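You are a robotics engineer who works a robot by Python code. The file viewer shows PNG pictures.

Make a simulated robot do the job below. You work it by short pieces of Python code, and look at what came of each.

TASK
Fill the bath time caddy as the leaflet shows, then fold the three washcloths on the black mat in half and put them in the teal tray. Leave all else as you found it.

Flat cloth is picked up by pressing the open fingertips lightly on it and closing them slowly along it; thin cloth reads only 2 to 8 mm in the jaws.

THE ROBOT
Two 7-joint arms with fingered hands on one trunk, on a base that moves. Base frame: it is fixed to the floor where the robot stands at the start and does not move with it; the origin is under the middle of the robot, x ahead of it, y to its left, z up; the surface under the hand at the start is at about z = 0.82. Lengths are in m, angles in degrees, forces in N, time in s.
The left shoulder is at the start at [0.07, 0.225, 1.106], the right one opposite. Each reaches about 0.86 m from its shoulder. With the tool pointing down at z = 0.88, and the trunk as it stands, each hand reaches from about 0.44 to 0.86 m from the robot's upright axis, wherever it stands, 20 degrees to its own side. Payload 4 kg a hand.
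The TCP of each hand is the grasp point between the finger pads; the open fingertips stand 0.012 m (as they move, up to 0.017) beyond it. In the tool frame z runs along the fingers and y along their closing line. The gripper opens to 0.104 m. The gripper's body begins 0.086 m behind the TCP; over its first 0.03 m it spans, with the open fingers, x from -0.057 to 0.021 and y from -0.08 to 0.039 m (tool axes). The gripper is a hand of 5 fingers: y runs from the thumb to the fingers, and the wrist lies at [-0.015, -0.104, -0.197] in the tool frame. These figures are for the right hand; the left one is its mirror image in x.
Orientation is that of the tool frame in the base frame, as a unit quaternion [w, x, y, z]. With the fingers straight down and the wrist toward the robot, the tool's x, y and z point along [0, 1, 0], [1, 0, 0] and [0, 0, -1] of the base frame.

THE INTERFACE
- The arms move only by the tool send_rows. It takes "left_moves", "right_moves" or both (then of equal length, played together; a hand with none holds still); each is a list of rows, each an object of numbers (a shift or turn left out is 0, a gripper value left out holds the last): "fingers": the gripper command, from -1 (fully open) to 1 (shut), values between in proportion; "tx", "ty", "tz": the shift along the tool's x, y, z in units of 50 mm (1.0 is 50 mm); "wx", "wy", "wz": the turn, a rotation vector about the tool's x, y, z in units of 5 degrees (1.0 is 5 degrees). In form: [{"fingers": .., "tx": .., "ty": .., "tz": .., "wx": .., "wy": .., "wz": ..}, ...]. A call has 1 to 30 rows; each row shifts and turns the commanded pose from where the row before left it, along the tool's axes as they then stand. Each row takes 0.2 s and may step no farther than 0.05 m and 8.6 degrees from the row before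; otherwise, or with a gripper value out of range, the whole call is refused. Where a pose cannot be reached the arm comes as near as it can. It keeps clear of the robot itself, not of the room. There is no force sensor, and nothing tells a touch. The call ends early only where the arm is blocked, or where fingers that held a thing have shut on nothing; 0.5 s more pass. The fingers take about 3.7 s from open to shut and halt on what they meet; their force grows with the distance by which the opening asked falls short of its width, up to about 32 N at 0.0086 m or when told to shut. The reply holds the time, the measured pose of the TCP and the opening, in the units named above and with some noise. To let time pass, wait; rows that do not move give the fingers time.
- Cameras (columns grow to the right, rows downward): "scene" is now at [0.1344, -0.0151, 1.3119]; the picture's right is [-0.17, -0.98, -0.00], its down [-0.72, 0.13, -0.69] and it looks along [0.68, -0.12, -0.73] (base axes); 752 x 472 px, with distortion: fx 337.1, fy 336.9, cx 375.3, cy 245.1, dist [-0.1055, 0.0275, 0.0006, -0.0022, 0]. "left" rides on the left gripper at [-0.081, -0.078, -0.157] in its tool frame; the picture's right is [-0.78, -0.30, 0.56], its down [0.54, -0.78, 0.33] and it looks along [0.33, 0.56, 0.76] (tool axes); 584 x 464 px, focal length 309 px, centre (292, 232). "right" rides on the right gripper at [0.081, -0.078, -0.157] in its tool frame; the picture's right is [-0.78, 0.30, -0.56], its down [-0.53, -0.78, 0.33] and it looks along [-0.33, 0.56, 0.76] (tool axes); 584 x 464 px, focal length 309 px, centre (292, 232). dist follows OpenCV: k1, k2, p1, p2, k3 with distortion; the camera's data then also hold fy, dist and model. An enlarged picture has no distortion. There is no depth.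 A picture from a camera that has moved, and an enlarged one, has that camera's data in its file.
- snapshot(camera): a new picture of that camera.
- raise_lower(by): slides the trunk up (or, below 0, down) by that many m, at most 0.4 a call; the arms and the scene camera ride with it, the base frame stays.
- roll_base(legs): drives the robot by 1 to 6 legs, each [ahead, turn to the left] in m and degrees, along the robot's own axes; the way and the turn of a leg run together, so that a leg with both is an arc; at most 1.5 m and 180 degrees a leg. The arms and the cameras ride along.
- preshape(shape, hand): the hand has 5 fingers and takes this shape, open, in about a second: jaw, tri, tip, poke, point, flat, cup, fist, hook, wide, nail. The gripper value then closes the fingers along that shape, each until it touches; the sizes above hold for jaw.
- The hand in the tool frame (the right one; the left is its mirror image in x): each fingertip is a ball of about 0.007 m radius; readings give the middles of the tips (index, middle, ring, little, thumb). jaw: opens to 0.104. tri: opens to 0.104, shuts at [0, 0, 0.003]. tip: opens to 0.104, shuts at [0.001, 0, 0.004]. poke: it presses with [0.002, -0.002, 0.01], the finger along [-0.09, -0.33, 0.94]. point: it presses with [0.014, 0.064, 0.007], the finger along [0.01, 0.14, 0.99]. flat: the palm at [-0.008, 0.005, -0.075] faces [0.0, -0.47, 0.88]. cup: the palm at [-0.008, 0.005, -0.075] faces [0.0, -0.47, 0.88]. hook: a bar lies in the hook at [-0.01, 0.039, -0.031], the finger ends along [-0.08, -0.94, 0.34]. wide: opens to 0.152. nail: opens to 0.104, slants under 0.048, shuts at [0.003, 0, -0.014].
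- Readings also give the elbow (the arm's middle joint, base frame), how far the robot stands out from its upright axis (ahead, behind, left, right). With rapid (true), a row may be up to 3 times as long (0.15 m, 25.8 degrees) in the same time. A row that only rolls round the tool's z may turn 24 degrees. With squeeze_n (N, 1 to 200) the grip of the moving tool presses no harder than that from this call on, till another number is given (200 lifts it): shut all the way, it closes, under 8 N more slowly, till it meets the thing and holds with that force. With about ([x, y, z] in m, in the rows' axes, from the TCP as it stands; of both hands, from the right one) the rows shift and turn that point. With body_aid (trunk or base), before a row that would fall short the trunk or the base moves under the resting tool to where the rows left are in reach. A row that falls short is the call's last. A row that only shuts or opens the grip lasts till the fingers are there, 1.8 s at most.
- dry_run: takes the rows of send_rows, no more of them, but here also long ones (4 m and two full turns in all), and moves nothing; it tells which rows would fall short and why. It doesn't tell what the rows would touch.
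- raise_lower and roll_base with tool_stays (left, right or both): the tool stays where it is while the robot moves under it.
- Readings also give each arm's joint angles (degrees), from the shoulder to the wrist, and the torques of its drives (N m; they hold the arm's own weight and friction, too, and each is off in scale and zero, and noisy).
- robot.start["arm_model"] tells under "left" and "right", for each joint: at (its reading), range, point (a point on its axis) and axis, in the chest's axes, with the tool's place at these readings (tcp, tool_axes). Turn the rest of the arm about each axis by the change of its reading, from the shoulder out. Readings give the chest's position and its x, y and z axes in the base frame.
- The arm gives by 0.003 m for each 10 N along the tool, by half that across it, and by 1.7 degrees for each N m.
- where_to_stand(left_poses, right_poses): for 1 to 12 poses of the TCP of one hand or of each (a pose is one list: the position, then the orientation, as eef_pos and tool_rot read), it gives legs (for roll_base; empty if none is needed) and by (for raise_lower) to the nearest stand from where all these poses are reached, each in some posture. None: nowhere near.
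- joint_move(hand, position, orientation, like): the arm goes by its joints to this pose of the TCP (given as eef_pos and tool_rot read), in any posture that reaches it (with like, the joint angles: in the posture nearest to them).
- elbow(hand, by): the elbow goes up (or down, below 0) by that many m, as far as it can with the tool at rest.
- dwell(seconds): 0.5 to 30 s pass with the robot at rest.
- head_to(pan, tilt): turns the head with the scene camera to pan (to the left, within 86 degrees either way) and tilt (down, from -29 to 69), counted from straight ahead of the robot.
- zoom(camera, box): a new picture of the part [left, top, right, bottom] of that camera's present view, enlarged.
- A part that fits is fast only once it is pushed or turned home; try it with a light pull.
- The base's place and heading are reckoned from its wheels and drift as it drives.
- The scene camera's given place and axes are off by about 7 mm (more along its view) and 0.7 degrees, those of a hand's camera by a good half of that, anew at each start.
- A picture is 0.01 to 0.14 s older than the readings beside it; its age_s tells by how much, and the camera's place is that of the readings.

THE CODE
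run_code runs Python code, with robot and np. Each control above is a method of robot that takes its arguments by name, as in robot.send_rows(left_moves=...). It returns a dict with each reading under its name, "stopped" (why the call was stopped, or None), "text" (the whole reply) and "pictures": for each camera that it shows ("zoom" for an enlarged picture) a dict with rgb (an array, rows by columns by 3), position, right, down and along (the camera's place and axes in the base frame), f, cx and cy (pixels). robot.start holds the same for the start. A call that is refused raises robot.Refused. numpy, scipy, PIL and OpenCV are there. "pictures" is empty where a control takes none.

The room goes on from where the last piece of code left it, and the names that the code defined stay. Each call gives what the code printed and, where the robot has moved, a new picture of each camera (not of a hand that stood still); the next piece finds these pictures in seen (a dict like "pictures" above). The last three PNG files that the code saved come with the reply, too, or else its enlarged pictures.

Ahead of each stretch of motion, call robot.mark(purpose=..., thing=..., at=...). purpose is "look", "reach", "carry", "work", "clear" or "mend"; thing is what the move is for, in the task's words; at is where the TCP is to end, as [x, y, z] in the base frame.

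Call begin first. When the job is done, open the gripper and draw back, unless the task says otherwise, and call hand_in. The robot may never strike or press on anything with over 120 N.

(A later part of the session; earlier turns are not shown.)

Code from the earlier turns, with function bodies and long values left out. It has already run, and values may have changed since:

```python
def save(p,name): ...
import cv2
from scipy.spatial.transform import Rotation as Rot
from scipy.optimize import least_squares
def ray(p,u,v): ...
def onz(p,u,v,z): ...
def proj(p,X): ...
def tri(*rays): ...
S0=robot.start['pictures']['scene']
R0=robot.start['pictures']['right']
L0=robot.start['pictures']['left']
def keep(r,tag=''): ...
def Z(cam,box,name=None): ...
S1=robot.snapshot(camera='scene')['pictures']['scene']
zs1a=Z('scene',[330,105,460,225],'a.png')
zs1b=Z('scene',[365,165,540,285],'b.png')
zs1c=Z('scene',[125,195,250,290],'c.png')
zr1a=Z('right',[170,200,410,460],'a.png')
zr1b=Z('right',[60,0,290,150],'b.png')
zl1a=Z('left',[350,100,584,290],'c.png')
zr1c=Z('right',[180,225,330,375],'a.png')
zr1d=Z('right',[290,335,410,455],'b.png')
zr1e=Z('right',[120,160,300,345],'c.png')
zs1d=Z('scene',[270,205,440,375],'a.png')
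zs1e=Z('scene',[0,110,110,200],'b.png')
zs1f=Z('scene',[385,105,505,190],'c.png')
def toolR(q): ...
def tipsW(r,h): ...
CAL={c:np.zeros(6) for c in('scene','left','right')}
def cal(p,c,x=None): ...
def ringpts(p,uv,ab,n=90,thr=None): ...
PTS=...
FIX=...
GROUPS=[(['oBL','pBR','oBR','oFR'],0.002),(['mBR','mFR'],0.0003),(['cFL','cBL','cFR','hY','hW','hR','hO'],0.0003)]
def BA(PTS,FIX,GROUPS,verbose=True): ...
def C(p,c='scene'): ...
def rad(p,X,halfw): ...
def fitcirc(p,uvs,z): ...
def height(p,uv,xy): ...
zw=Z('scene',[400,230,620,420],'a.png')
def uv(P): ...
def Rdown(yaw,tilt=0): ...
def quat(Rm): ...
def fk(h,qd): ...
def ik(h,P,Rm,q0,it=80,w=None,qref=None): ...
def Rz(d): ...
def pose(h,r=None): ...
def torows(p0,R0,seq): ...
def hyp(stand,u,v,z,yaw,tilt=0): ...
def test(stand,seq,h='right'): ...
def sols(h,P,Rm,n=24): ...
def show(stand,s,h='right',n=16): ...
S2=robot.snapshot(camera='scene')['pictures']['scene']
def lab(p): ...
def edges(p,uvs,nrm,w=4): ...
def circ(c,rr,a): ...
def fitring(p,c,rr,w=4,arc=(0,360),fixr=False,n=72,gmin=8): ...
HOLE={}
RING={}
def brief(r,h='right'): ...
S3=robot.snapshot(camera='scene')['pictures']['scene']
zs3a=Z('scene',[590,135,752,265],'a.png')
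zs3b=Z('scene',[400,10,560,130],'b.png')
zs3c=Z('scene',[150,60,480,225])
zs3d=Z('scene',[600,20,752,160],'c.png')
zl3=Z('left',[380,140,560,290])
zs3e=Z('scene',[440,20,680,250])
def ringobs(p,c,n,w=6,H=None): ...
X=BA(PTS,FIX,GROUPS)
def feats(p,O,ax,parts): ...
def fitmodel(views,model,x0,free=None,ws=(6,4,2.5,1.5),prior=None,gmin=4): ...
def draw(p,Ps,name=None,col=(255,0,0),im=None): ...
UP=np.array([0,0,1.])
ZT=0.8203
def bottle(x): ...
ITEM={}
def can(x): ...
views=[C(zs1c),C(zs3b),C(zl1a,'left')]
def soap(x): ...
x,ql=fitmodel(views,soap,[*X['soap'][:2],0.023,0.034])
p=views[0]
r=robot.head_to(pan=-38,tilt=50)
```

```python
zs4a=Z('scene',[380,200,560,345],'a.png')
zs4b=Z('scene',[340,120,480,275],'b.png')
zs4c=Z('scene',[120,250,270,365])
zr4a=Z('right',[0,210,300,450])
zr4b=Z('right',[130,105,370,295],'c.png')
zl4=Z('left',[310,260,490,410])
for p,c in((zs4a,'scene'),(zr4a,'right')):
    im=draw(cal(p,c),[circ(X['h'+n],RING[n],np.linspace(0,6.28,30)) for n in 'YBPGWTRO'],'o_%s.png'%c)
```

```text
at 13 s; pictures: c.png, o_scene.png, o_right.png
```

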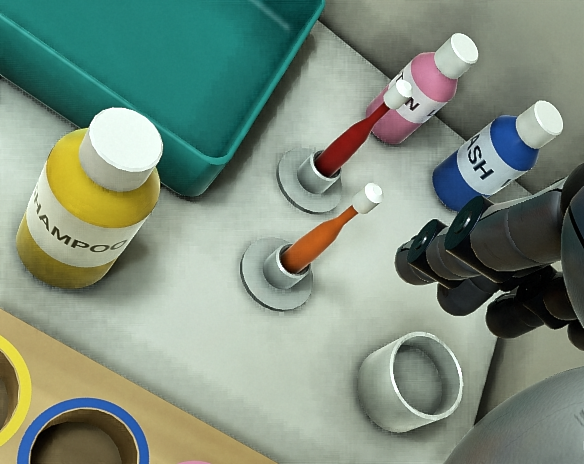

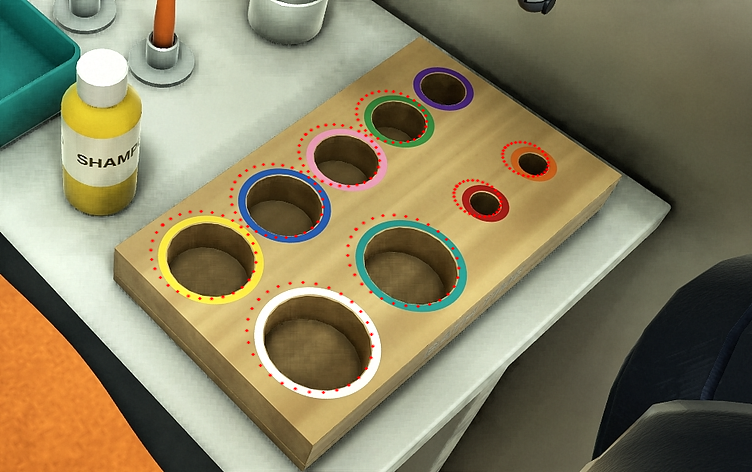

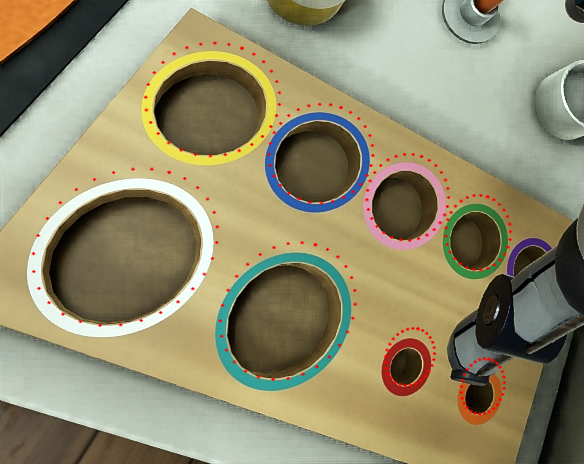

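```python
OLD=[S0,R0,L0,S1,S2,S3,zs1a,zs1b,zs1c,zs1d,zs1e,zs1f,zr1a,zr1b,zr1c,zr1d,zr1e,zl1a,zs3a,zs3b,zs3c,zs3d,zs3e,zl3,zw]
for p in OLD: p['stand']=0
SE={0:np.array([-0.006,0.,0.])}   # correction of old frame: shift x,y, turn about PIV
PIV=np.array([0.5,-0.5,0])
def sefix(P,s): return Rot.from_rotvec([0,0,s[2]]).apply(np.array(P)-PIV)+PIV+[s[0],s[1],0]
_cal=cal
def cal(p,c,x=None,se=None):
    q=_cal(p,c,x)
    if 'stand' in p:
        s=SE[p['stand']] if se is None else se;Rm=Rot.from_rotvec([0,0,s[2]]).as_matrix()
        q['position']=sefix(q['position'],s)
        for k in('right','down','along'): q[k]=Rm@q[k]
    return q
H1={n:HOLE[n]+[-0.006,-0.002,-0.0007] for n in HOLE}
for n in HOLE:
    PTS.setdefault('h'+n,[])
    if n=='V': PTS['hV']=[ringobs(zs1b,'scene','V',H=H1)[0]]
    for p,c,ns in((zs4a,'scene','YBPGVWTRO'),(zr4a,'right','YBPGWTR')):
        if n in ns:
            o,c1,r1,ql=ringobs(p,c,n,H=H1);print(n,c,c1,round(r1,4),round(ql,2));PTS['h'+n].append(o)
def capobs(p,c,name,guess=None):
    x=ITEM[name];pc=cal(p,c);top=np.array([*sefix([x[0],x[1],0],SE[0])[:2],ZT+x[4]]) if guess is None else onz(pc,*guess,ZT+x[4])
    m=lambda y:(np.array([y[0],y[1],top[2]]),UP,[('arc',x[3],0,80,280),('cyl',x[3],-0.018,-0.002),('arc',x[3],-0.02,-60,60)])
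    y,ql=fitmodel([pc],m,top[:2],ws=(8,5,3,2));u,v=proj(pc,[*y,top[2]])[0];print(name,c,y,round(ql,2),round(u,1),round(v,1));return (p,c,u,v)
for k,nm in(('capY','yellow'),('capB','blue'),('capK','pink')):
    PTS[k]=[capobs(zs1a,'scene',nm),capobs(zs3d,'scene',nm),capobs(zs4b,'scene',nm),capobs(zr4b,'right',nm,dict(yellow=(125,137),blue=(548,119),pink=(464,48))[nm])]
for k,nm in(('capG','green'),('capP','purple')):
    PTS[k]+=[capobs(zs4c,'scene',nm),capobs(zl4,'left',nm)]
def BA2():
    global X
    names=list(PTS);cams=['scene','left','right']
    X0=np.array([tri(*[ray(cal(p,c),u,v) for p,c,u,v in PTS[n]])[0] for n in names])
    pics={}
    for i,n in enumerate(names):
        for p,c,u,v in PTS[n]: pics.setdefault(id(p),[p,c,[],[]]);pics[id(p)][2].append(i);pics[id(p)][3].append((u,v))
    def res(x):
        Cc={c:x[6*i:6*i+6] for i,c in enumerate(cams)};se=x[18:21];Xs=x[21:].reshape(-1,3);out=[]
        for c in cams:
            s=(0.006,0.009) if c=='scene' else (0.003,0.005)
            out+=[Cc[c][:3]/s[0],Cc[c][3:]/s[1]]
        for p,c,I,U in pics.values(): out.append(((proj(cal(p,c,Cc[c],se),Xs[I])-U)/0.7).ravel())
        for p,c,u,v,Xi in FIX:
            d=np.linalg.norm(Xi-p['position']);out.append((proj(_cal(p,c,Cc[c]),Xi)[0]-(u,v))/(p['f']*0.003/d))
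        for g,s in GROUPS:
            z=np.array([Xs[names.index(n),2] for n in g]);out.append((z-z.mean())/s)
        return np.concatenate(out)
    sol=least_squares(res,np.r_[np.concatenate([CAL[c] for c in cams]),SE[0],X0.ravel()],loss='soft_l1',x_scale=0.01,max_nfev=40)
    x=sol.x;sd=np.sqrt(np.diag(np.linalg.inv(sol.jac.T@sol.jac)));SE[0]=x[18:21];print('SE',SE[0])
    for i,c in enumerate(cams):
        CAL[c]=x[6*i:6*i+6];print(c,CAL[c][:3]*1000,np.degrees(CAL[c][3:]),'sd',sd[6*i:6*i+3]*1000,np.degrees(sd[6*i+3:6*i+6]))
    X=dict(zip(names,x[21:].reshape(-1,3)))
    for i,n in enumerate(names):
        print(n,X[n],np.round(sd[21+3*i:24+3*i]*1000,1),[round(float(np.linalg.norm(proj(cal(p,c),X[n])[0]-(u,v))),1) for p,c,u,v in PTS[n]])
GROUPS[2]=(['cFL','cBL','cFR']+[k for k in PTS if k[0]=='h'],0.0003)
BA2()
```

```text
Y scene [ 0.4457 -0.5366  0.8603] 0.0333 1.0
Y right [ 0.4459 -0.5366  0.8603] 0.0331 1.0
B scene [ 0.4356 -0.6025  0.8603] 0.0302 1.0
B right [ 0.4358 -0.6023  0.8603] 0.0301 1.0
P scene [ 0.4263 -0.6623  0.8603] 0.0272 1.0
P right [ 0.4266 -0.6619  0.8603] 0.0271 1.0
G scene [ 0.4181 -0.7162  0.8603] 0.0242 1.0
G right [ 0.4183 -0.7157  0.8603] 0.0241 1.0
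V scene [ 0.4107 -0.764   0.8603] 0.0211 1.0
W scene [ 0.363  -0.5325  0.8603] 0.0372 1.0
W right [ 0.3634 -0.5326  0.8603] 0.0371 1.0
T scene [ 0.3499 -0.617   0.8603] 0.0343 1.0
T right [ 0.3503 -0.6168  0.8603] 0.0341 1.0
R scene [ 0.3385 -0.6916  0.8603] 0.0151 1.0
R right [ 0.3389 -0.6911  0.8603] 0.015 1.0
O scene [ 0.3306 -0.7433  0.8603] 0.015 1.0
yellow scene [ 0.5552 -0.555 ] 0.9 280.5 246.5
yellow scene [ 0.5549 -0.5549] 0.76 405.7 283.5
yellow scene [ 0.5549 -0.555 ] 0.93 301.8 306.1
yellow right [ 0.5547 -0.5548] 0.73 126.5 138.6
blue scene [ 0.7523 -0.8039] 0.98 308.2 44.8
blue scene [ 0.7523 -0.8039] 0.97 663.6 60.2
blue scene [ 0.7518 -0.8049] 0.97 320.9 47.2
blue right [ 0.7519 -0.8053] 0.98 548.6 117.1
pink scene [ 0.7751 -0.7297] 0.98 218.7 81.0
pink scene [ 0.7751 -0.7297] 0.98 523.7 53.6
pink scene [ 0.7746 -0.7306] 0.98 243.0 84.6
pink right [ 0.7748 -0.7309] 0.92 464.5 47.4
green scene [ 0.7337 -0.1171] 0.65 149.8 279.7
green left [ 0.7356 -0.1166] 0.58 107.4 333.3
purple scene [ 0.7452 -0.2707] 0.98 470.8 64.2
purple left [ 0.7458 -0.27  ] 0.95 320.6 162.1
SE [-0.0052 -0.0006 -0.0034]
scene [ 0.2794 -1.7174 12.3957] [-0.5491 -0.0743  0.7549] sd [0.6843 0.6851 0.7593] [0.0506 0.047  0.0734]
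left [-0.3766  3.8856 -4.0829] [-0.1584  0.0192 -0.0978] sd [1.8727 2.2951 1.462 ] [0.2097 0.2047 0.1322]
right [ 3.6714  1.9553 -0.4079] [ 0.1078  0.0685 -0.1367] sd [1.1866 0.9724 0.998 ] [0.073  0.1244 0.0813]
oBL [ 0.6332 -0.2114  0.8304] [1.1 0.9 1.7] [0.2, 0.7, 0.2, 0.5, 0.8, 1.3]
pBR [ 0.6349 -0.1755  0.8275] [1.1 1.  1.7] [0.9, 0.4, 0.7, 0.9, 0.3]
oBR [ 0.5912 -0.4581  0.8283] [1.2 1.1 1.8] [0.1, 0.2, 1.0, 0.7, 0.7]
oFR [ 0.3418 -0.4123  0.8292] [0.5 0.7 1.7] [2.6, 0.2, 0.9, 0.3]
mBR [ 0.62   -0.4855  0.8224] [1.4 1.2 1.7] [0.9, 0.7, 0.1, 0.9]
mFR [ 0.3136 -0.4377  0.8223] [0.5 0.8 1.6] [1.0, 0.2, 0.2, 0.1]
capP [ 0.7441 -0.2702  0.9043] [1.2 1.  1.6] [0.4, 0.7, 1.3, 0.8, 0.6, 0.1]
knob [ 0.7145 -0.1944  0.8577] [1.3 1.1 1.7] [0.7, 0.8, 0.4, 0.1]
capG [ 0.7337 -0.117   0.9153] [1.3 1.1 1.6] [0.2, 0.6, 0.3, 0.2, 0.2]
cup [ 0.8297 -0.1658  0.8833] [2.3 1.2 2.1] [0.5, 0.9, 0.8]
soap [ 0.8057 -0.2554  0.8555] [2.1 1.2 2.1] [0.5, 0.2, 0.9]
cFL [ 0.3279 -0.4762  0.8605] [0.5 0.8 1.5] [0.7, 0.5, 0.9]
cBL [ 0.4954 -0.5022  0.8606] [0.8 0.9 1.5] [0.1, 0.2, 0.2]
cFR [ 0.2823 -0.7737  0.8606] [0.7 1.6 1.6] [1.4, 0.4]
hY [ 0.4455 -0.5362  0.8607] [0.7 0.9 1.6] [0.2, 0.1, 0.1, 0.2, 0.0]
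hW [ 0.3629 -0.5323  0.8606] [0.5 0.9 1.5] [0.2, 0.0, 0.2, 0.3, 0.2]
hR [ 0.3383 -0.6911  0.8606] [0.6 1.3 1.6] [0.2, 0.0, 0.3, 0.1, 0.4]
hO [ 0.3303 -0.7427  0.8606] [0.7 1.4 1.6] [0.2, 0.2, 0.1]
leafTR [ 0.863  -0.0793  1.0872] [3.8 1.4 1.7] [0.1, 1.1]
hB [ 0.4354 -0.6021  0.8607] [0.7 1.1 1.6] [0.2, 0.1, 0.2, 0.2]
hP [ 0.4261 -0.6618  0.8607] [0.8 1.2 1.6] [0.2, 0.1, 0.2, 0.3]
hG [ 0.4179 -0.7155  0.8607] [0.8 1.3 1.6] [0.2, 0.1, 0.1, 0.4]
hT [ 0.3498 -0.6167  0.8606] [0.6 1.1 1.6] [0.1, 0.1, 0.2, 0.2]
capY [ 0.5542 -0.5544  0.9447] [1.  1.  1.5] [0.4, 0.1, 0.1, 0.3]
capB [ 0.7513 -0.8044  0.9355] [1.9 1.8 1.8] [0.2, 0.1, 0.1, 0.0]
capK [ 0.7739 -0.73    0.9255] [1.8 1.5 1.7] [0.1, 0.1, 0.1, 0.0]
hV [ 0.4105 -0.7635  0.8606] [0.9 1.5 1.6] [0.1, 0.1]
at 13 s; pictures: none, as the robot has not moved
```

```python
ZT=0.8205;ZC=0.8606
HOLE={n:X['h'+n].copy() for n in HOLE}
for k,nm in(('capY','yellow'),('capB','blue'),('capK','pink'),('capG','green'),('capP','purple')): ITEM[nm][:2]=X[k][:2];ITEM[nm][4]=X[k][2]-ZT
robot.mark(purpose='reach',thing='pink lotion bottle',at=[0.774,-0.730,0.917])
r=robot.preshape(shape='tri',hand='right');LAST=r;brief(r);print(r['right_fingertips'])
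p=Z('scene',[430,90,580,220],'a.png');draw(C(p),[tipsW(r,'right')],'a.png');
p=C(zs4b);save(zs4b,'b.png')
```

```text
t 13.6 stopped None | right [0.4076, -0.6319, 1.0837] [0.0, 0.761, 0.649, 0.0] w 0.102 q [-49.8, 61.3, 76.4, 132.3, 81.6, -83.1, 14.2] elbow [0.031, -0.644, 1.131] chest [0.1481, -0.1322, 1.2258]
[[0.0099, 0.0585, 0.0028], [-0.0084, 0.0587, 0.0044], [-0.0244, -0.0072, -0.0505], [-0.0372, -0.0089, -0.0562], [0.0001, -0.0589, 0.0018]]
at 14 s; pictures: scene, a.png, b.png
```

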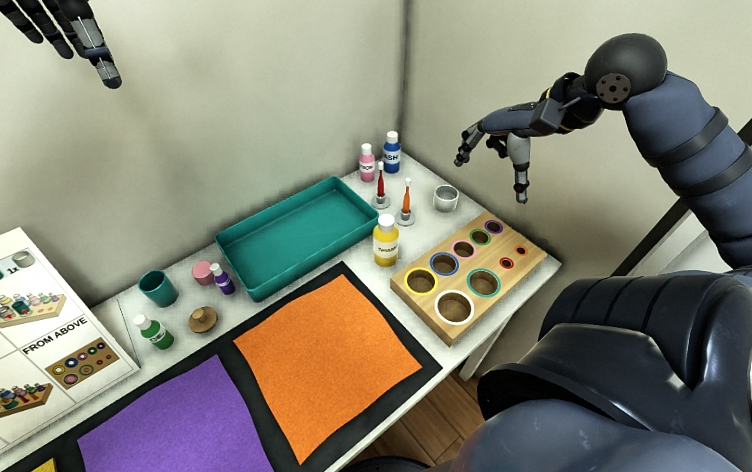

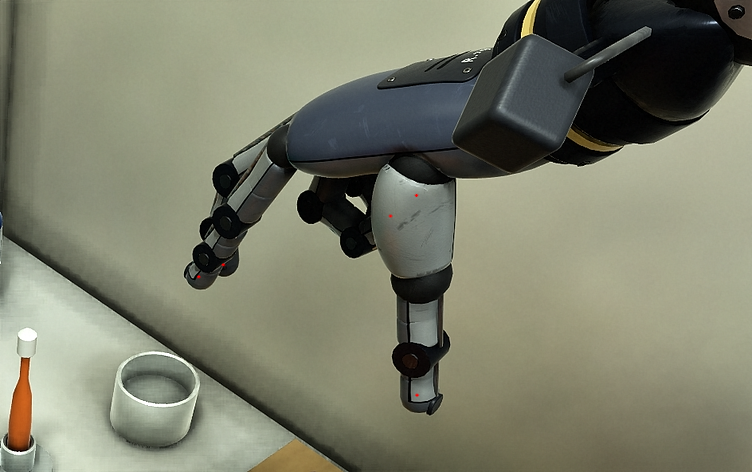

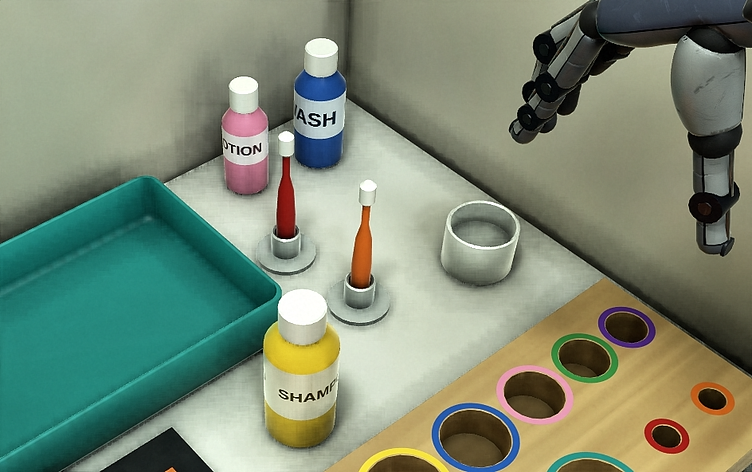

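```python
R4=robot.snapshot(camera='right')['pictures']['right']
def flat(o,d): o=o.copy();d=d.copy();o[2]=0;d[2]=0;return o,d/np.linalg.norm(d)
rs=[flat(*ray(C(R4,'right'),500,95)),flat(*ray(C(zs4b),345,40)),flat(*ray(C(zs1a),342,60)),flat(*ray(C(S0),700,38))]
A=np.zeros((2,2));b=np.zeros(2)
for o,d in rs: M=np.eye(2)-np.outer(d[:2],d[:2]);A+=M;b+=M@o[:2]
cw=np.linalg.solve(A,b);TH=np.radians(-8.85);print('wall corner',uv(cw),[float(np.cross(d[:2],cw-o[:2])) for o,d in rs])
print('table back edge',uv(onz(C(zs4b),200,159,ZT)),uv(onz(C(zr4b,'right'),350,47,ZT)),'corner',uv(onz(C(zs4b),348,100,ZT)))
print('holes uv',{n:uv(HOLE[n]) for n in 'YV'})
for n,a,b_ in(('red top',(286,134),(403,89)),('orange top',(368,184),(372,192)),('red stand',(286,231),(326,162)),('orange stand',(360,282),(293,259))):
    print(n,tri(ray(C(zs4b),*a),ray(C(zr4b,'right'),*b_)))
print({n:uv(ITEM[n]) for n in('pink','blue','yellow')})
```

```text
wall corner [ 0.9495 -0.7835] [-0.0006236218999061682, 0.001414465859519709, 0.0029662708035272933, -0.0037738732727937707]
table back edge [ 0.9325 -0.5895] [ 0.9247 -0.5482] corner [ 0.914  -0.7608]
holes uv {'Y': array([ 0.5227, -0.4613]), 'V': array([ 0.5231, -0.6913])}
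red top (array([ 0.682 , -0.6821,  0.9454]), [0.0012876850081123105, 0.0012876850081124326])
orange top (array([ 0.5974, -0.677 ,  0.9468]), [0.0006151072998290813, 0.0006151072998290938])
red stand (array([ 0.6809, -0.6805,  0.8507]), [0.0008210588113237086, 0.0008210588113240273])
orange stand (array([ 0.5995, -0.6789,  0.8459]), [0.0010133744638608428, 0.0010133744638608601])
{'pink': array([ 0.877 , -0.6022]), 'blue': array([ 0.8661, -0.6793]), 'yellow': array([ 0.6329, -0.4625])}
at 14 s; pictures: none, as the robot has not moved
```

```python
from scipy.spatial.transform import Slerp
def gv(w): return float(np.clip(1-2*w/0.103,-1,1))
def dense(p0,R0,wps,blend=0.04):
    """wps: list of (pos,R[,blend]); returns dense pos, rotations, with rounded corners"""
    P=[np.array(p0,float)]+[np.array(w[0],float) for w in wps];Rs=[R0]+[w[1] for w in wps]
    bl=[0]+[(w[2] if len(w)>2 else blend) for w in wps]
    L=[max(np.linalg.norm(P[i+1]-P[i]),1e-6) for i in range(len(wps))]
    Lr=[max(L[i],np.linalg.norm(Rot.from_matrix(Rs[i].T@Rs[i+1]).as_rotvec())*0.05) for i in range(len(wps))]
    sl=Slerp(np.arange(len(P)),Rot.from_matrix(Rs));ts=np.linspace(0,len(wps),200*len(wps)+1);out=[]
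    for t in ts:
        i=min(int(t),len(wps)-1);q=P[i]+(t-i)*(P[i+1]-P[i]);k=int(round(t))
        if 0<k<len(wps):
            a=min(bl[k]/L[k-1],0.499);b=min(bl[k]/L[k],0.499)
            if a>0 and k-a<t<k+b:
                s=0.5*(t-(k-a))/a if t<k else 0.5+0.5*(t-k)/b
                A=P[k]+a*(P[k-1]-P[k]);B=P[k]+b*(P[k+1]-P[k]);q=(1-s)**2*A+2*s*(1-s)*P[k]+s*s*B
        out.append(q)
    return np.array(out),sl(ts)
def timing(Ps,Rs,v=0.04,wmax=7.0,acc=0.014,v0=0.008,v1=0.006,n=None):
    dp=np.linalg.norm(np.diff(Ps,axis=0),axis=1);dr=np.degrees((Rs[:-1].inv()*Rs[1:]).magnitude())
    ds=np.maximum(np.maximum(dp,dr*v/wmax),1e-9);s=np.r_[0,np.cumsum(ds)];sm=(s[1:]+s[:-1])/2
    vel=np.minimum(v,np.minimum(np.sqrt(v0**2+2*acc*sm),np.sqrt(v1**2+2*0.6*acc*(s[-1]-sm))))
    return np.r_[0,np.cumsum(ds/vel)]
def plan(p0,R0,wps,n=None,blend=0.04,**k):
    Ps,Rs=dense(p0,R0,wps,blend);T=timing(Ps,Rs,**k);n=max(1,int(np.ceil(T[-1]))) if n is None else n
    ti=np.interp(np.linspace(0,T[-1],n+1)[1:],T,np.arange(len(T)));sl=Slerp(np.arange(len(T)),Rs)
    return [[np.array([np.interp(t,np.arange(len(T)),Ps[:,j]) for j in range(3)]),sl(t).as_matrix(),None] for t in ti]
def send(h,seq,dry=False,start=None,**k):
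    global LAST
    rows=torows(*(pose(h) if start is None else start),seq)
    if dry:
        return robot.dry_run(**{h+'_moves':rows})['text'].split('\n'+h+' fingertips')[0]
    for i in range(0,len(rows),30):
        r=robot.send_rows(**{h+'_moves':rows[i:i+30]},**k);LAST=r
        if r['stopped']: print(r['text']);break
    brief(r,h);p,Rm=pose(h);print('  err mm',np.round((p-seq[-1][0])*1000,1),'deg',np.round(np.degrees(Rot.from_matrix(Rm@seq[-1][1].T).as_rotvec()),2),'rows',len(rows))
    return r
def go(h,wps,w=None,wat=0,dry=False,kw={},**k):
    seq=plan(*pose(h),wps,**k)
    if w is not None: seq[min(wat,len(seq)-1)][2]=gv(w)
    return send(h,seq,dry,**kw)
def dryw(h,wps): return send(h,[[np.array(w[0]),w[1],None] for w in wps],True)
def V(xy,z): return np.array([xy[0],xy[1],z],float)
Rp=Rdown(-40);pk=ITEM['pink'][:2]-0.001*Rp[:2,1];Rh=Rdown(-15)
print(dryw('right',[(V(pk,0.975),Rp),(V(pk,0.917),Rp),(V(pk,1.06),Rp),(V(HOLE['P'],1.05),Rh),(V(HOLE['P'],0.925),Rh)]))
print(go('right',[(V(pk-[0.05,-0.02],1.04),Rp),(V(pk,0.975),Rp)],w=0.046,dry=True))
```

```text
every row is in reach
every row is in reach
at 14 s; pictures: scene
```

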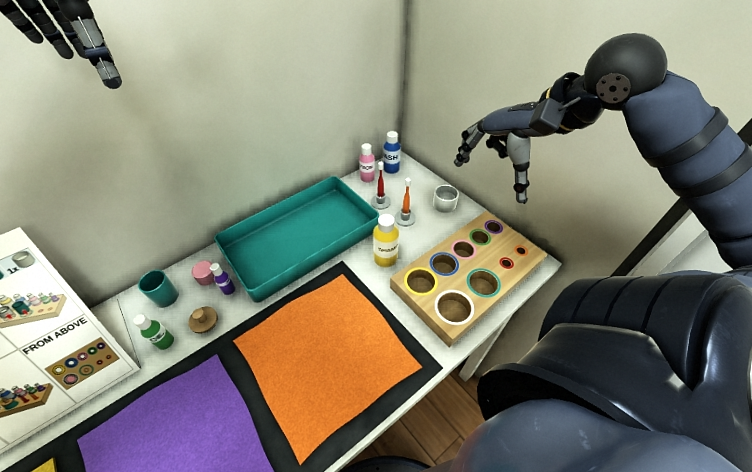

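```python
robot.mark(purpose='reach',thing='pink lotion bottle',at=[*map(float,pk),0.917])
r=go('right',[(V(pk-[0.03,-0.015],1.01),Rp),(V(pk,0.96),Rp)],w=0.044)
print(r['right_fingertips'],r['robot x, y, heading'])
def boxaround(cam,Ps,m=15,pic=None):
    p=robot.snapshot(camera=cam)['pictures'][cam] if pic is None else pic
    U=proj(cal(p,cam),Ps);H,W=p['rgb'].shape[:2]
    return [max(0,U[:,0].min()-m),max(0,U[:,1].min()-m),min(W,U[:,0].max()+m),min(H,U[:,1].max()+m)]
def look(cam,Ps,m=20,name=None):
    return cal(Z(cam,boxaround(cam,np.array(Ps),m),name),cam)
def cylpts(xy,rr,z0,z1): a=np.linspace(0,6.28,16);return np.vstack([circ(V(xy,z0),rr,a),circ(V(xy,z1),rr,a)])
pr=look('right',cylpts(ITEM['pink'],0.04,ZT,0.96));ps=look('scene',cylpts(ITEM['pink'],0.05,ZT,0.98))
for p,nm in((pr,'a.png'),(ps,'b.png')): draw(p,[feats(p,*bottle(ITEM['pink']))[0],tipsW(r,'right')],nm)
print(fitmodel([pr],bottle,ITEM['pink'],free=[0,1]),fitmodel([ps],bottle,ITEM['pink'],free=[0,1]),ITEM['pink'])
```

```text
t 18.0 stopped None | right [0.7732, -0.7285, 0.9597] [-0.002, 0.906, 0.424, -0.002] w 0.045 q [57.6, 33.9, -21.1, 51.7, 22.1, -71.4, 24.6] elbow [0.395, -0.58, 1.093] chest [0.1483, -0.1322, 1.2259]
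  err mm [ 0.   0.8 -0.3] deg [0.11 0.3  0.16] rows 13
[[0.0089, 0.0285, 0.0033], [-0.0082, 0.0292, 0.0042], [-0.0254, -0.0064, -0.0553], [-0.0372, -0.0075, -0.061], [-0.0005, -0.0295, 0.0032]] [0.1484, -0.1296, -9.2]
(array([ 0.7727, -0.7301,  0.0203,  0.0123,  0.105 ,  0.0202]), 0.6451612903225806) (array([ 0.7739, -0.7298,  0.0203,  0.0123,  0.105 ,  0.0202]), 0.9368421052631579) [ 0.7739 -0.73    0.0203  0.0123  0.105   0.0202]
at 18 s; pictures: scene, right, a.png, b.png
```

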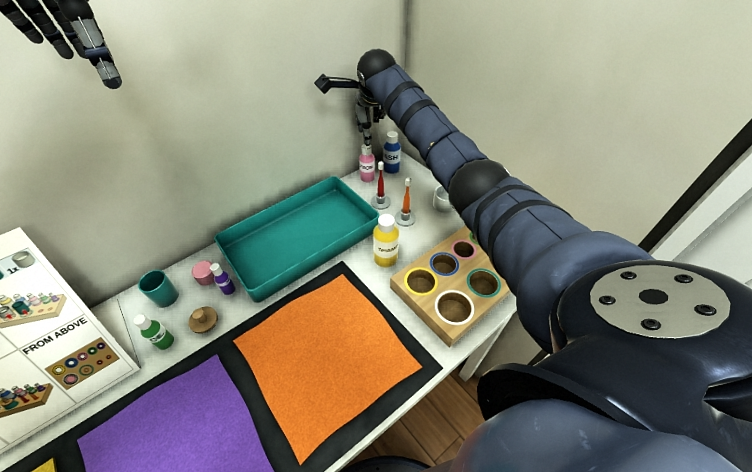

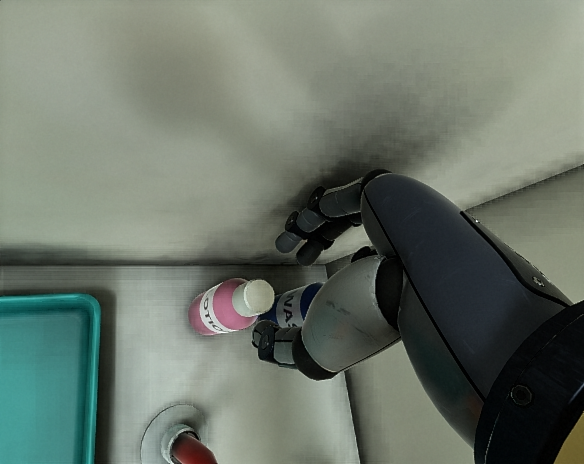

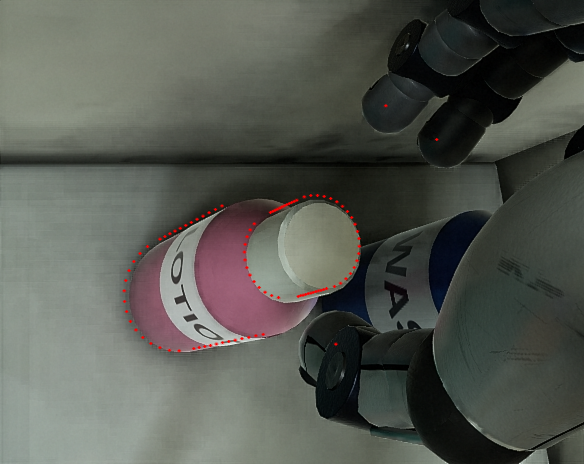

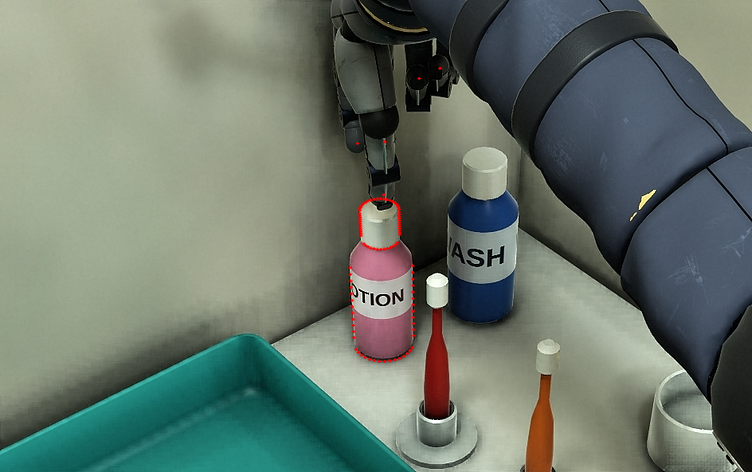

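```python
def grip(h,g=1.0,sq=15,n=1):
    global LAST
    kw={} if sq is None else dict(squeeze_n=sq)
    r=robot.send_rows(**{h+'_moves':[dict(fingers=g)]*n},**kw);LAST=r;brief(r,h);print('  tips',r[h+'_fingertips']);return r
pk=np.array([0.7731,-0.7300])-0.001*Rp[:2,1]
r=go('right',[(V(pk,0.9175),Rp)],v=0.02)
r=grip('right',1,15)
pr=look('right',cylpts(ITEM['pink'],0.04,ZT,0.94));ps=look('scene',cylpts(ITEM['pink'],0.05,ZT,0.98))
for p,nm in((pr,'a.png'),(ps,'b.png')): draw(p,[feats(p,*bottle(ITEM['pink']))[0],tipsW(r,'right')],nm)
```

```text
t 19.2 stopped None | right [0.7723, -0.7302, 0.9171] [0.002, 0.906, 0.423, 0.0] w 0.045 q [54.4, 33.0, -20.9, 49.2, 21.2, -65.7, 25.3] elbow [0.39, -0.574, 1.077] chest [0.1483, -0.1321, 1.2259]
  err mm [-0.  -0.8 -0.4] deg [-0.21 -0.1   0.05] rows 3
t 21.3 stopped None | right [0.7721, -0.7302, 0.9175] [0.002, 0.906, 0.423, 0.0] w 0.0165 q [54.3, 33.0, -20.9, 49.3, 21.2, -65.8, 25.3] elbow [0.39, -0.574, 1.078] chest [0.1481, -0.1321, 1.2259]
  tips [[0.0086, 0.0126, 0.0036], [-0.009, 0.0133, 0.0038], [-0.025, -0.007, -0.0589], [-0.0357, -0.0084, -0.066], [0.0004, -0.0182, 0.0037]]
at 21 s; pictures: scene, right, a.png, b.png
```

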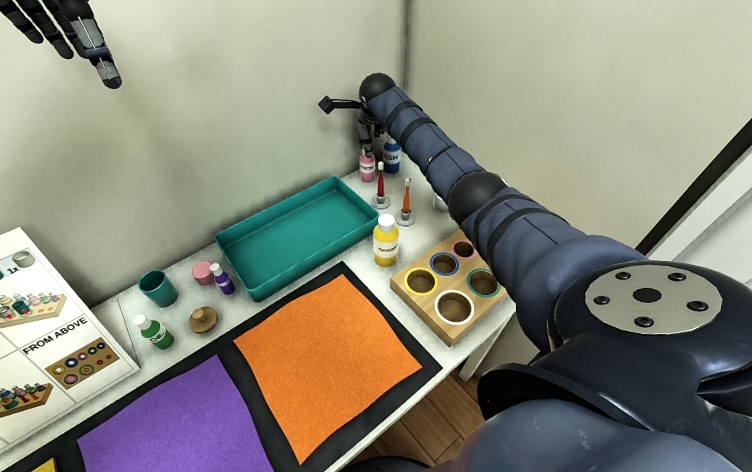

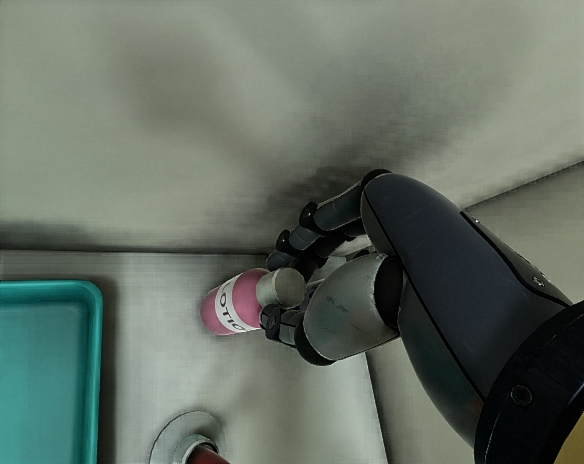

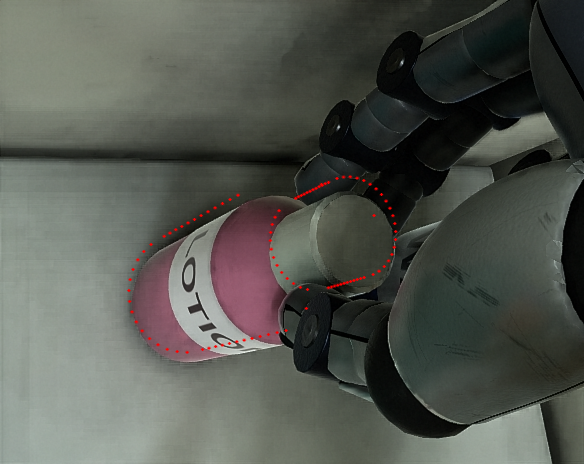

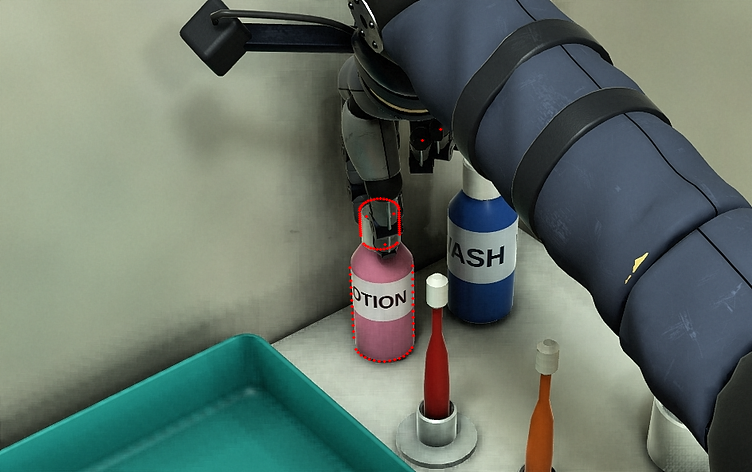

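```python
robot.mark(purpose='carry',thing='pink lotion bottle',at=[*map(float,HOLE['P'][:2]),0.927])
p0,_=pose('right');hp=HOLE['P'][:2]+0.002*Rh[:2,1]
wps=[(V(p0,1.072),Rp,0.045),(V(hp,1.068),Rh,0.06),(V(hp,0.972),Rh)]
print(go('right',wps,dry=True))
r=go('right',wps);print(r['right_fingertips'])
def held(x,dims):
    R_,rc,H,hc=dims
    ax=np.array([x[3],x[4],1.]);ax/=np.linalg.norm(ax)
    return np.array(x[:3]),ax,[('cyl',R_,0.003,H*0.6),('arc',R_,0.0005,-80,80),('cyl',rc,H-hc+0.002,H-0.002),('arc',rc,H,90,270),('arc',rc,H-hc,-60,60)]
pr=look('right',cylpts(HOLE['P'],0.04,ZC,0.985));ps=look('scene',cylpts(HOLE['P'],0.05,ZC,0.99))
x0=[*HOLE['P'][:2],pose('right')[0][2]-0.097,0,0]
for p,nm in((pr,'a.png'),(ps,'b.png')): draw(p,[feats(p,*held(x0,ITEM['pink'][2:]))[0],circ(HOLE['P'],RING['P'],np.linspace(0,6.28,40))],nm)
```

```text
every row is in reach
t 25.1 stopped None | right [0.4283, -0.6615, 0.9712] [0.0, 0.795, 0.606, 0.002] w 0.0143 q [-19.4, 39.7, 46.3, 127.0, 54.2, -89.8, 1.7] elbow [0.079, -0.574, 0.991] chest [0.1482, -0.1322, 1.2261]
  err mm [ 0.3  0.8 -0.8] deg [ 0.14 -0.18 -0.37] rows 17
[[0.0094, 0.0128, 0.0051], [-0.009, 0.0133, 0.0038], [-0.0262, -0.0039, -0.0662], [-0.0372, -0.0047, -0.0711], [-0.0004, -0.0194, 0.0033]]
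at 25 s; pictures: scene, right, a.png, b.png
```

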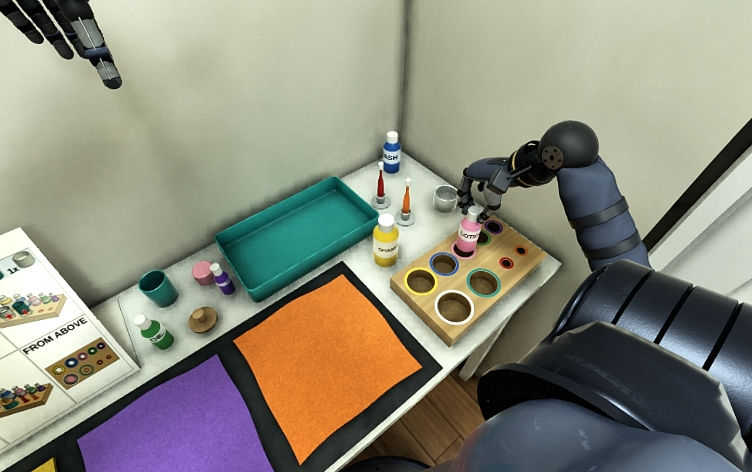

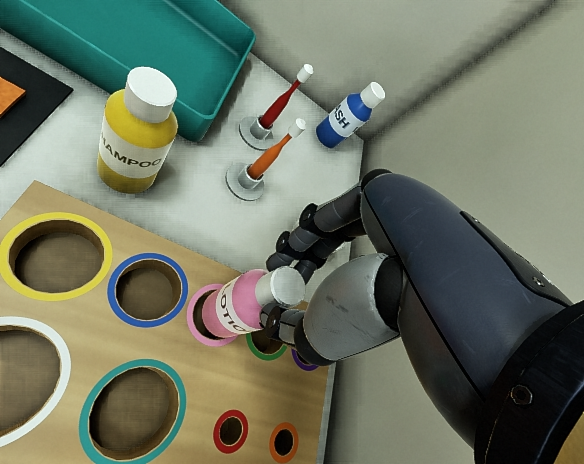

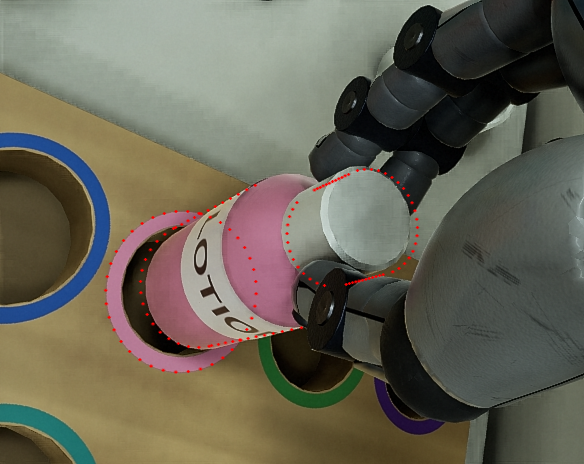

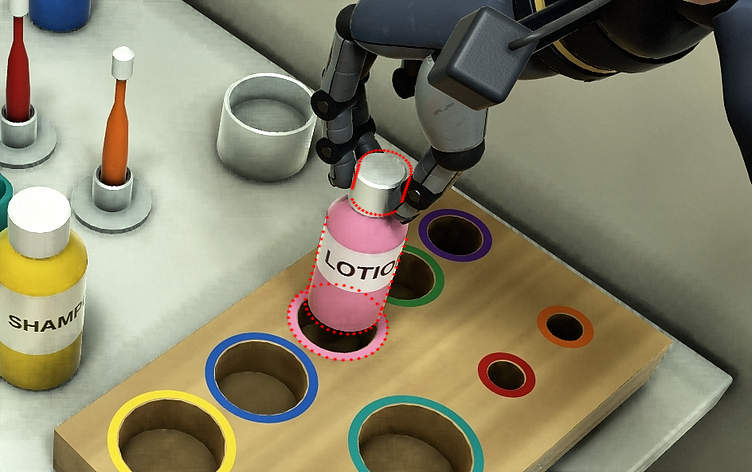

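```python
def align(p,names,verbose=True):
    offs=[]
    for n in names:
        try: c,rr,ql=fitring(p,HOLE[n],RING[n],5,fixr=True,n=90)
        except Exception: continue
        if ql>0.2: offs.append((HOLE[n]-c,ql,n))
    if verbose: print('  ring offs',[(n,np.round(o[:2]*1000,1).tolist(),round(ql,2)) for o,ql,n in offs])
    q=dict(p)
    if offs: q['position']=p['position']+np.average([o for o,_,_ in offs],axis=0,weights=[w**2*(3 if n==names[0] else 1) for _,w,n in offs])
    return q
def inhand(views,model,x0,hole,names=('a.png','b.png'),ws=(10,7,4,2.5,1.5),prior=(0.01,0.01,0.004,0.1,0.1)):
    x,ql=fitmodel(views,model,x0,ws=ws,prior=prior)
    print('foot',x[:3],'off hole mm',np.round((x[:3]-hole)*1000,1),'lean deg',np.round(np.degrees(x[3:5]),2),'q',round(ql,2))
    for p,nm in zip(views,names): draw(p,[feats(p,*model(x))[0]],nm)
    return x
va=[align(pr,'PB'),align(ps,'PBT')]
xh=inhand(va,lambda x:held(x,ITEM['pink'][2:]),x0,HOLE['P'])
```

```text
ring offs [('P', [0.1, 0.2], 0.7), ('B', [0.1, 0.2], 0.53)]
  ring offs [('P', [-0.1, -0.3], 0.74), ('B', [-0.1, -0.2], 1.0), ('T', [-0.1, -0.2], 0.61)]
foot [ 0.4257 -0.6635  0.8748] off hole mm [-0.4 -1.7 14.1] lean deg [0.2  2.56] q 0.77
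at 25 s; pictures: a.png, b.png
```

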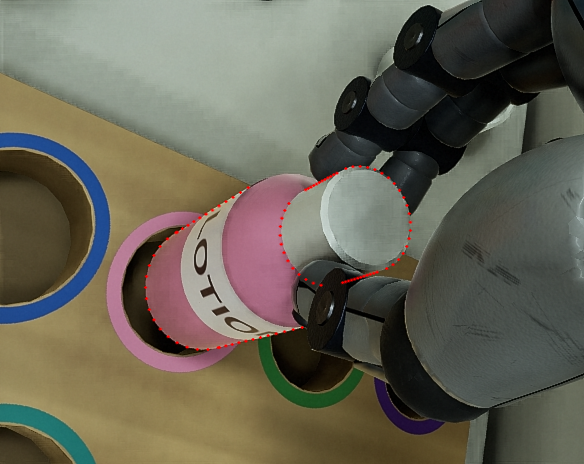

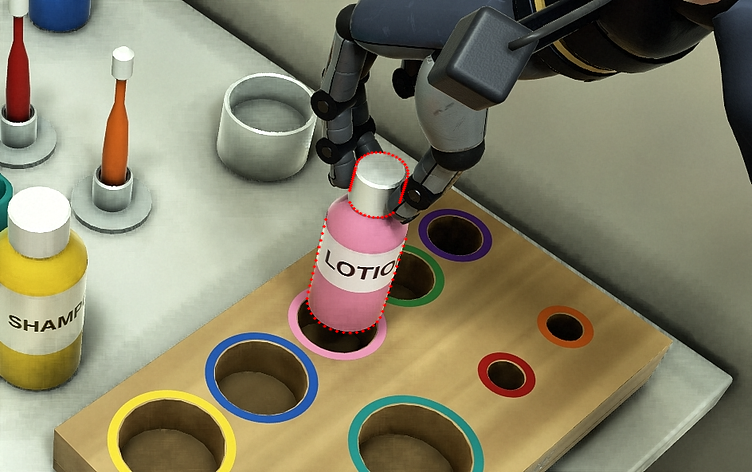

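```python
p=C(zs4a)
for n,rr in(('W',0.0312),('T',0.0282),('Y',0.0272)):
    m=lambda y:(V(HOLE[n],y[0]),UP,[('arc',rr,0,150,210)])
    print(n,[ (np.round(fitmodel([p],m,[z0],ws=(6,4,2),gmin=1)[0],4)) for z0 in(0.826,0.83,0.834)])
draw(p,[circ(V(HOLE[n],0.8305),rr,np.linspace(0,6.28,40)) for n,rr in(('W',0.0312),('T',0.0282),('Y',0.0272))],'a.png');
```

```text
W [array([0.8323]), array([0.8323]), array([0.8323])]
T [array([0.8324]), array([0.8324]), array([0.8324])]
Y [array([0.8326]), array([0.8326]), array([0.8326])]
at 25 s; pictures: a.png
```

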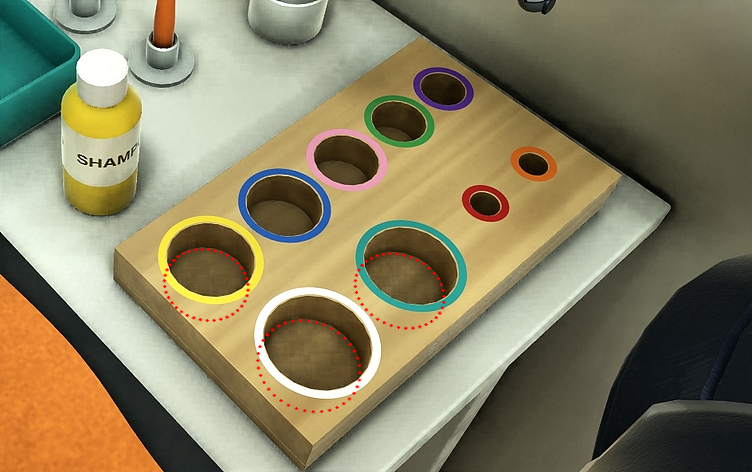

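```python
ZF=0.8325
def seat_pose(h,x,target):
    p0,R0_=pose(h);ax=np.array([x[3],x[4],1.]);ax/=np.linalg.norm(ax)
    c=np.cross(ax,UP);Q=Rot.from_rotvec(c/ max(np.linalg.norm(c),1e-9)*np.arccos(ax[2])).as_matrix()
    return np.array(target)+Q@(p0-x[:3]),Q@R0_
def insert(h,x,hole,zend,ztop=None,dry=False):
    ztop=hole[2] if ztop is None else ztop
    pa,Ra=seat_pose(h,x,V(hole,ztop+0.006));seq=[[pa,Ra,None]]
    if np.linalg.norm(pa-pose(h)[0])>0.012 or np.degrees(Rot.from_matrix(Ra@pose(h)[1].T).magnitude())>4: seq=plan(*pose(h),[(pa,Ra)],v=0.012,wmax=4)
    zs=[ztop+0.003,ztop-0.001,ztop-0.007];zs=[z for z in zs if z>zend+0.002]
    z=zs[-1] if zs else ztop+0.006
    n=int(np.ceil((z-zend)/0.009));zs+=list(np.linspace(z,zend,n+1)[1:])
    seq+=[[pa+[0,0,z-ztop-0.006],Ra,None] for z in zs]
    return send(h,seq,dry)
r=insert('right',xh,HOLE['P'],ZF);print(r['right_fingertips'],r['right_joint torques'])
pr=look('right',cylpts(HOLE['P'],0.04,ZC,0.95));ps=look('scene',cylpts(HOLE['P'],0.05,ZC,0.96))
va=[align(pr,'PB'),align(ps,'PBT')]
def seated(x,dims):
    O,ax,parts=held(x,dims);return O,ax,[('cyl',dims[0],0.032,dims[2]*0.62)]+parts[2:]
xs=inhand(va,lambda x:seated(x,ITEM['pink'][2:]),[*HOLE['P'][:2],ZF,0,0],V(HOLE['P'],ZF))
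```

```text
t 26.9 stopped None | right [0.4279, -0.6634, 0.9299] [-0.016, 0.795, 0.606, 0.015] w 0.0144 q [-21.0, 35.8, 44.0, 123.0, 52.9, -84.6, -2.3] elbow [0.071, -0.554, 0.979] chest [0.1479, -0.1317, 1.2262]
  err mm [-0.5  0.7  1. ] deg [-0.2   0.13  0.01] rows 7
[[0.0087, 0.013, 0.0036], [-0.0096, 0.0114, 0.0038], [-0.0262, -0.0039, -0.0662], [-0.0372, -0.0047, -0.0711], [-0.0004, -0.0194, 0.0033]] [2.35, 8.31, 3.94, 3.41, 0.04, 0.62, 0.04]
  ring offs [('P', [0.1, 0.1], 0.7), ('B', [-0.0, 0.1], 0.56)]
  ring offs [('P', [0.1, -0.3], 0.72), ('B', [0.2, -0.3], 1.0), ('T', [0.1, -0.3], 0.61)]
foot [ 0.4246 -0.6596  0.8319] off hole mm [-1.5  2.2 -0.6] lean deg [ 1.16 -1.69] q 0.8
at 27 s; pictures: scene, right, a.png, b.png
```

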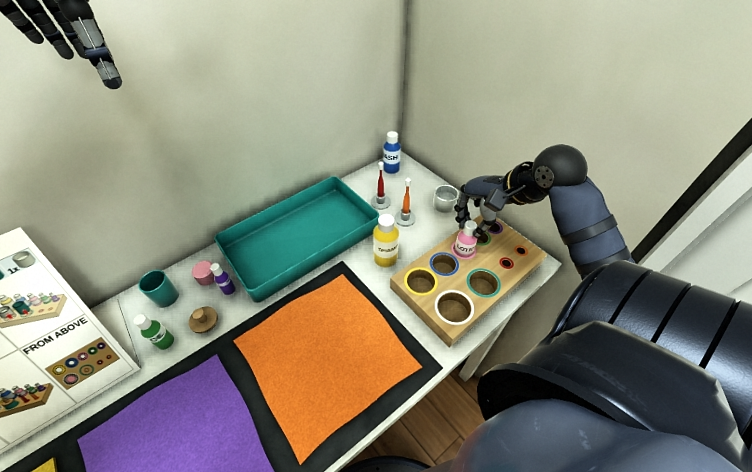

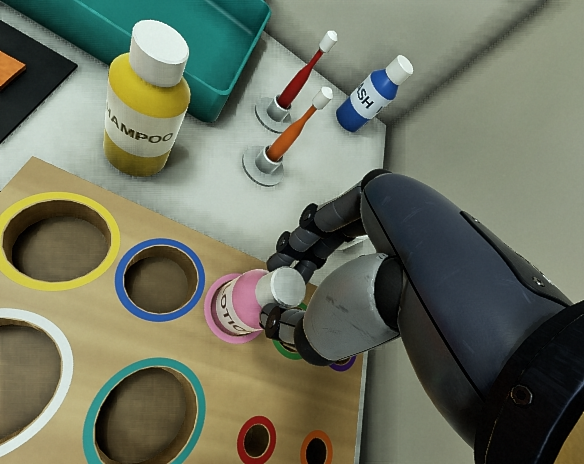

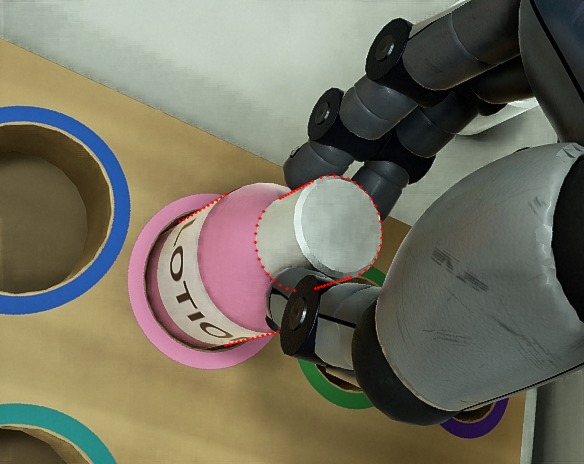

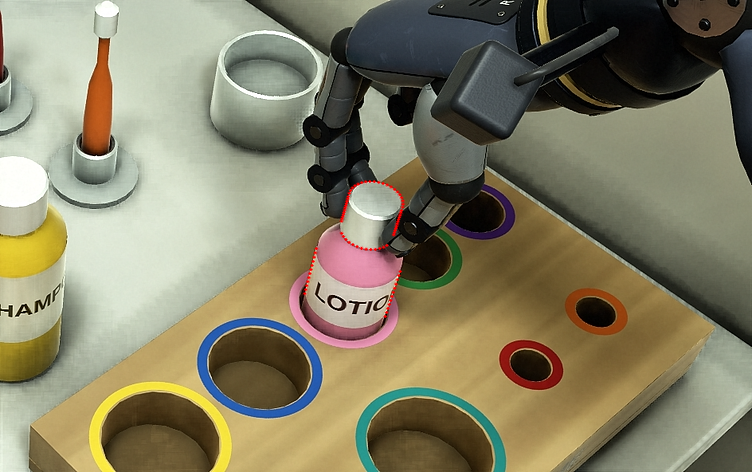

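```python
robot.mark(purpose='clear',thing='pink lotion bottle',at=[*map(float,HOLE['P'][:2]),0.99])
r=grip('right',gv(0.047),None)
Rb=Rdown(-42);pb=ITEM['blue'][:2]+0.002*Rb[:2,1];p0,R0_=pose('right')
wps=[(V(p0,1.0),R0_,0.04),(V(pb,1.0),Rb,0.035),(V(pb,0.958),Rb)]
print(go('right',wps+[(V(pb,0.9275),Rb)],dry=True))
print(dryw('right',wps+[(V(pb,0.9275),Rb),(V(pb,1.08),Rb),(V(HOLE['B'],1.08),Rdown(0)),(V(HOLE['B'],0.93),Rdown(0))]))
```

```text
t 28.6 stopped None | right [0.4281, -0.6635, 0.9286] [-0.017, 0.795, 0.606, 0.015] w 0.0477 q [-21.0, 35.7, 44.0, 123.0, 52.8, -84.5, -2.3] elbow [0.07, -0.554, 0.978] chest [0.1482, -0.1321, 1.2261]
  tips [[0.0072, 0.0309, 0.0042], [-0.0084, 0.0298, 0.0049], [-0.0253, -0.0065, -0.0558], [-0.0357, -0.0077, -0.062], [0.0001, -0.0325, 0.0034]]
every row is in reach
every row is in reach
at 29 s; pictures: scene, right
```

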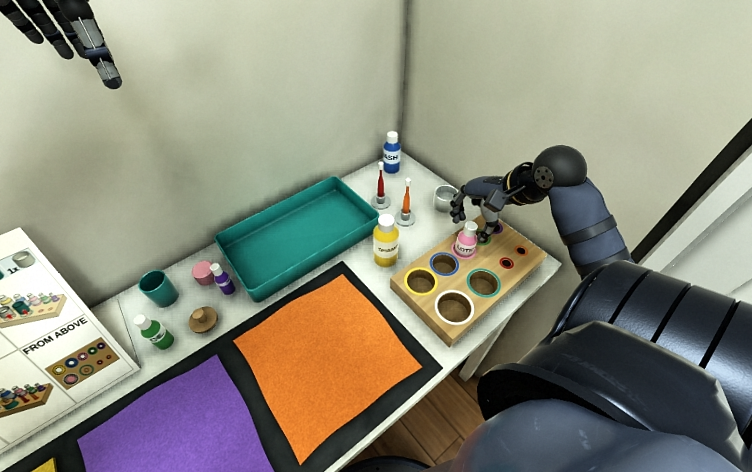

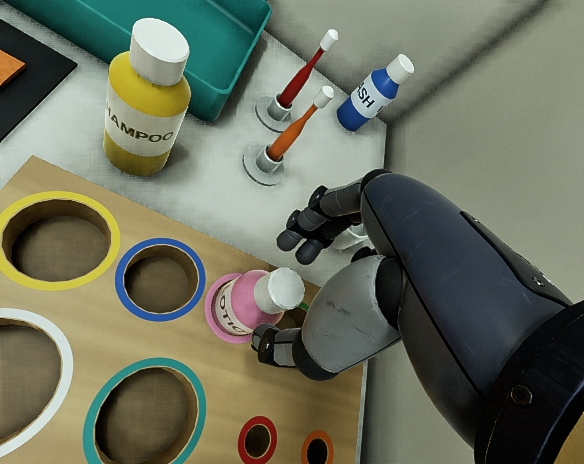

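```python
pb=np.array([0.7506,-0.8044])+0.002*Rb[:2,1]
robot.mark(purpose='reach',thing='blue wash bottle',at=[*map(float,pb),0.9275])
r=go('right',[(V(p0,1.0),R0_,0.04),(V(pb,1.0),Rb,0.035),(V(pb,0.9275),Rb)],v1=0.004)
pr=look('right',cylpts(ITEM['blue'],0.04,ZT,0.95))
draw(pr,[feats(pr,*bottle(ITEM['blue']))[0],tipsW(r,'right')],'a.png')
x,ql=fitmodel([pr],bottle,ITEM['blue'],free=[0,1]);print(x,ql,'in tool',pose('right')[1].T@(V(x,0.9355)-pose('right')[0]))
```

```text
t 32.2 stopped None | right [0.7524, -0.8048, 0.9285] [-0.001, 0.913, 0.408, 0.002] w 0.0477 q [61.1, 35.2, -17.2, 34.6, 23.2, -59.8, 14.9] elbow [0.397, -0.588, 1.111] chest [0.1481, -0.1323, 1.2261]
  err mm [0.3 0.9 1. ] deg [ 0.2  -0.16  0.16] rows 15
[ 0.75   -0.8047  0.0227  0.0143  0.115   0.0203] 0.5483870967741935 in tool [-0.0015 -0.0018 -0.007 ]
at 32 s; pictures: scene, right, a.png
```

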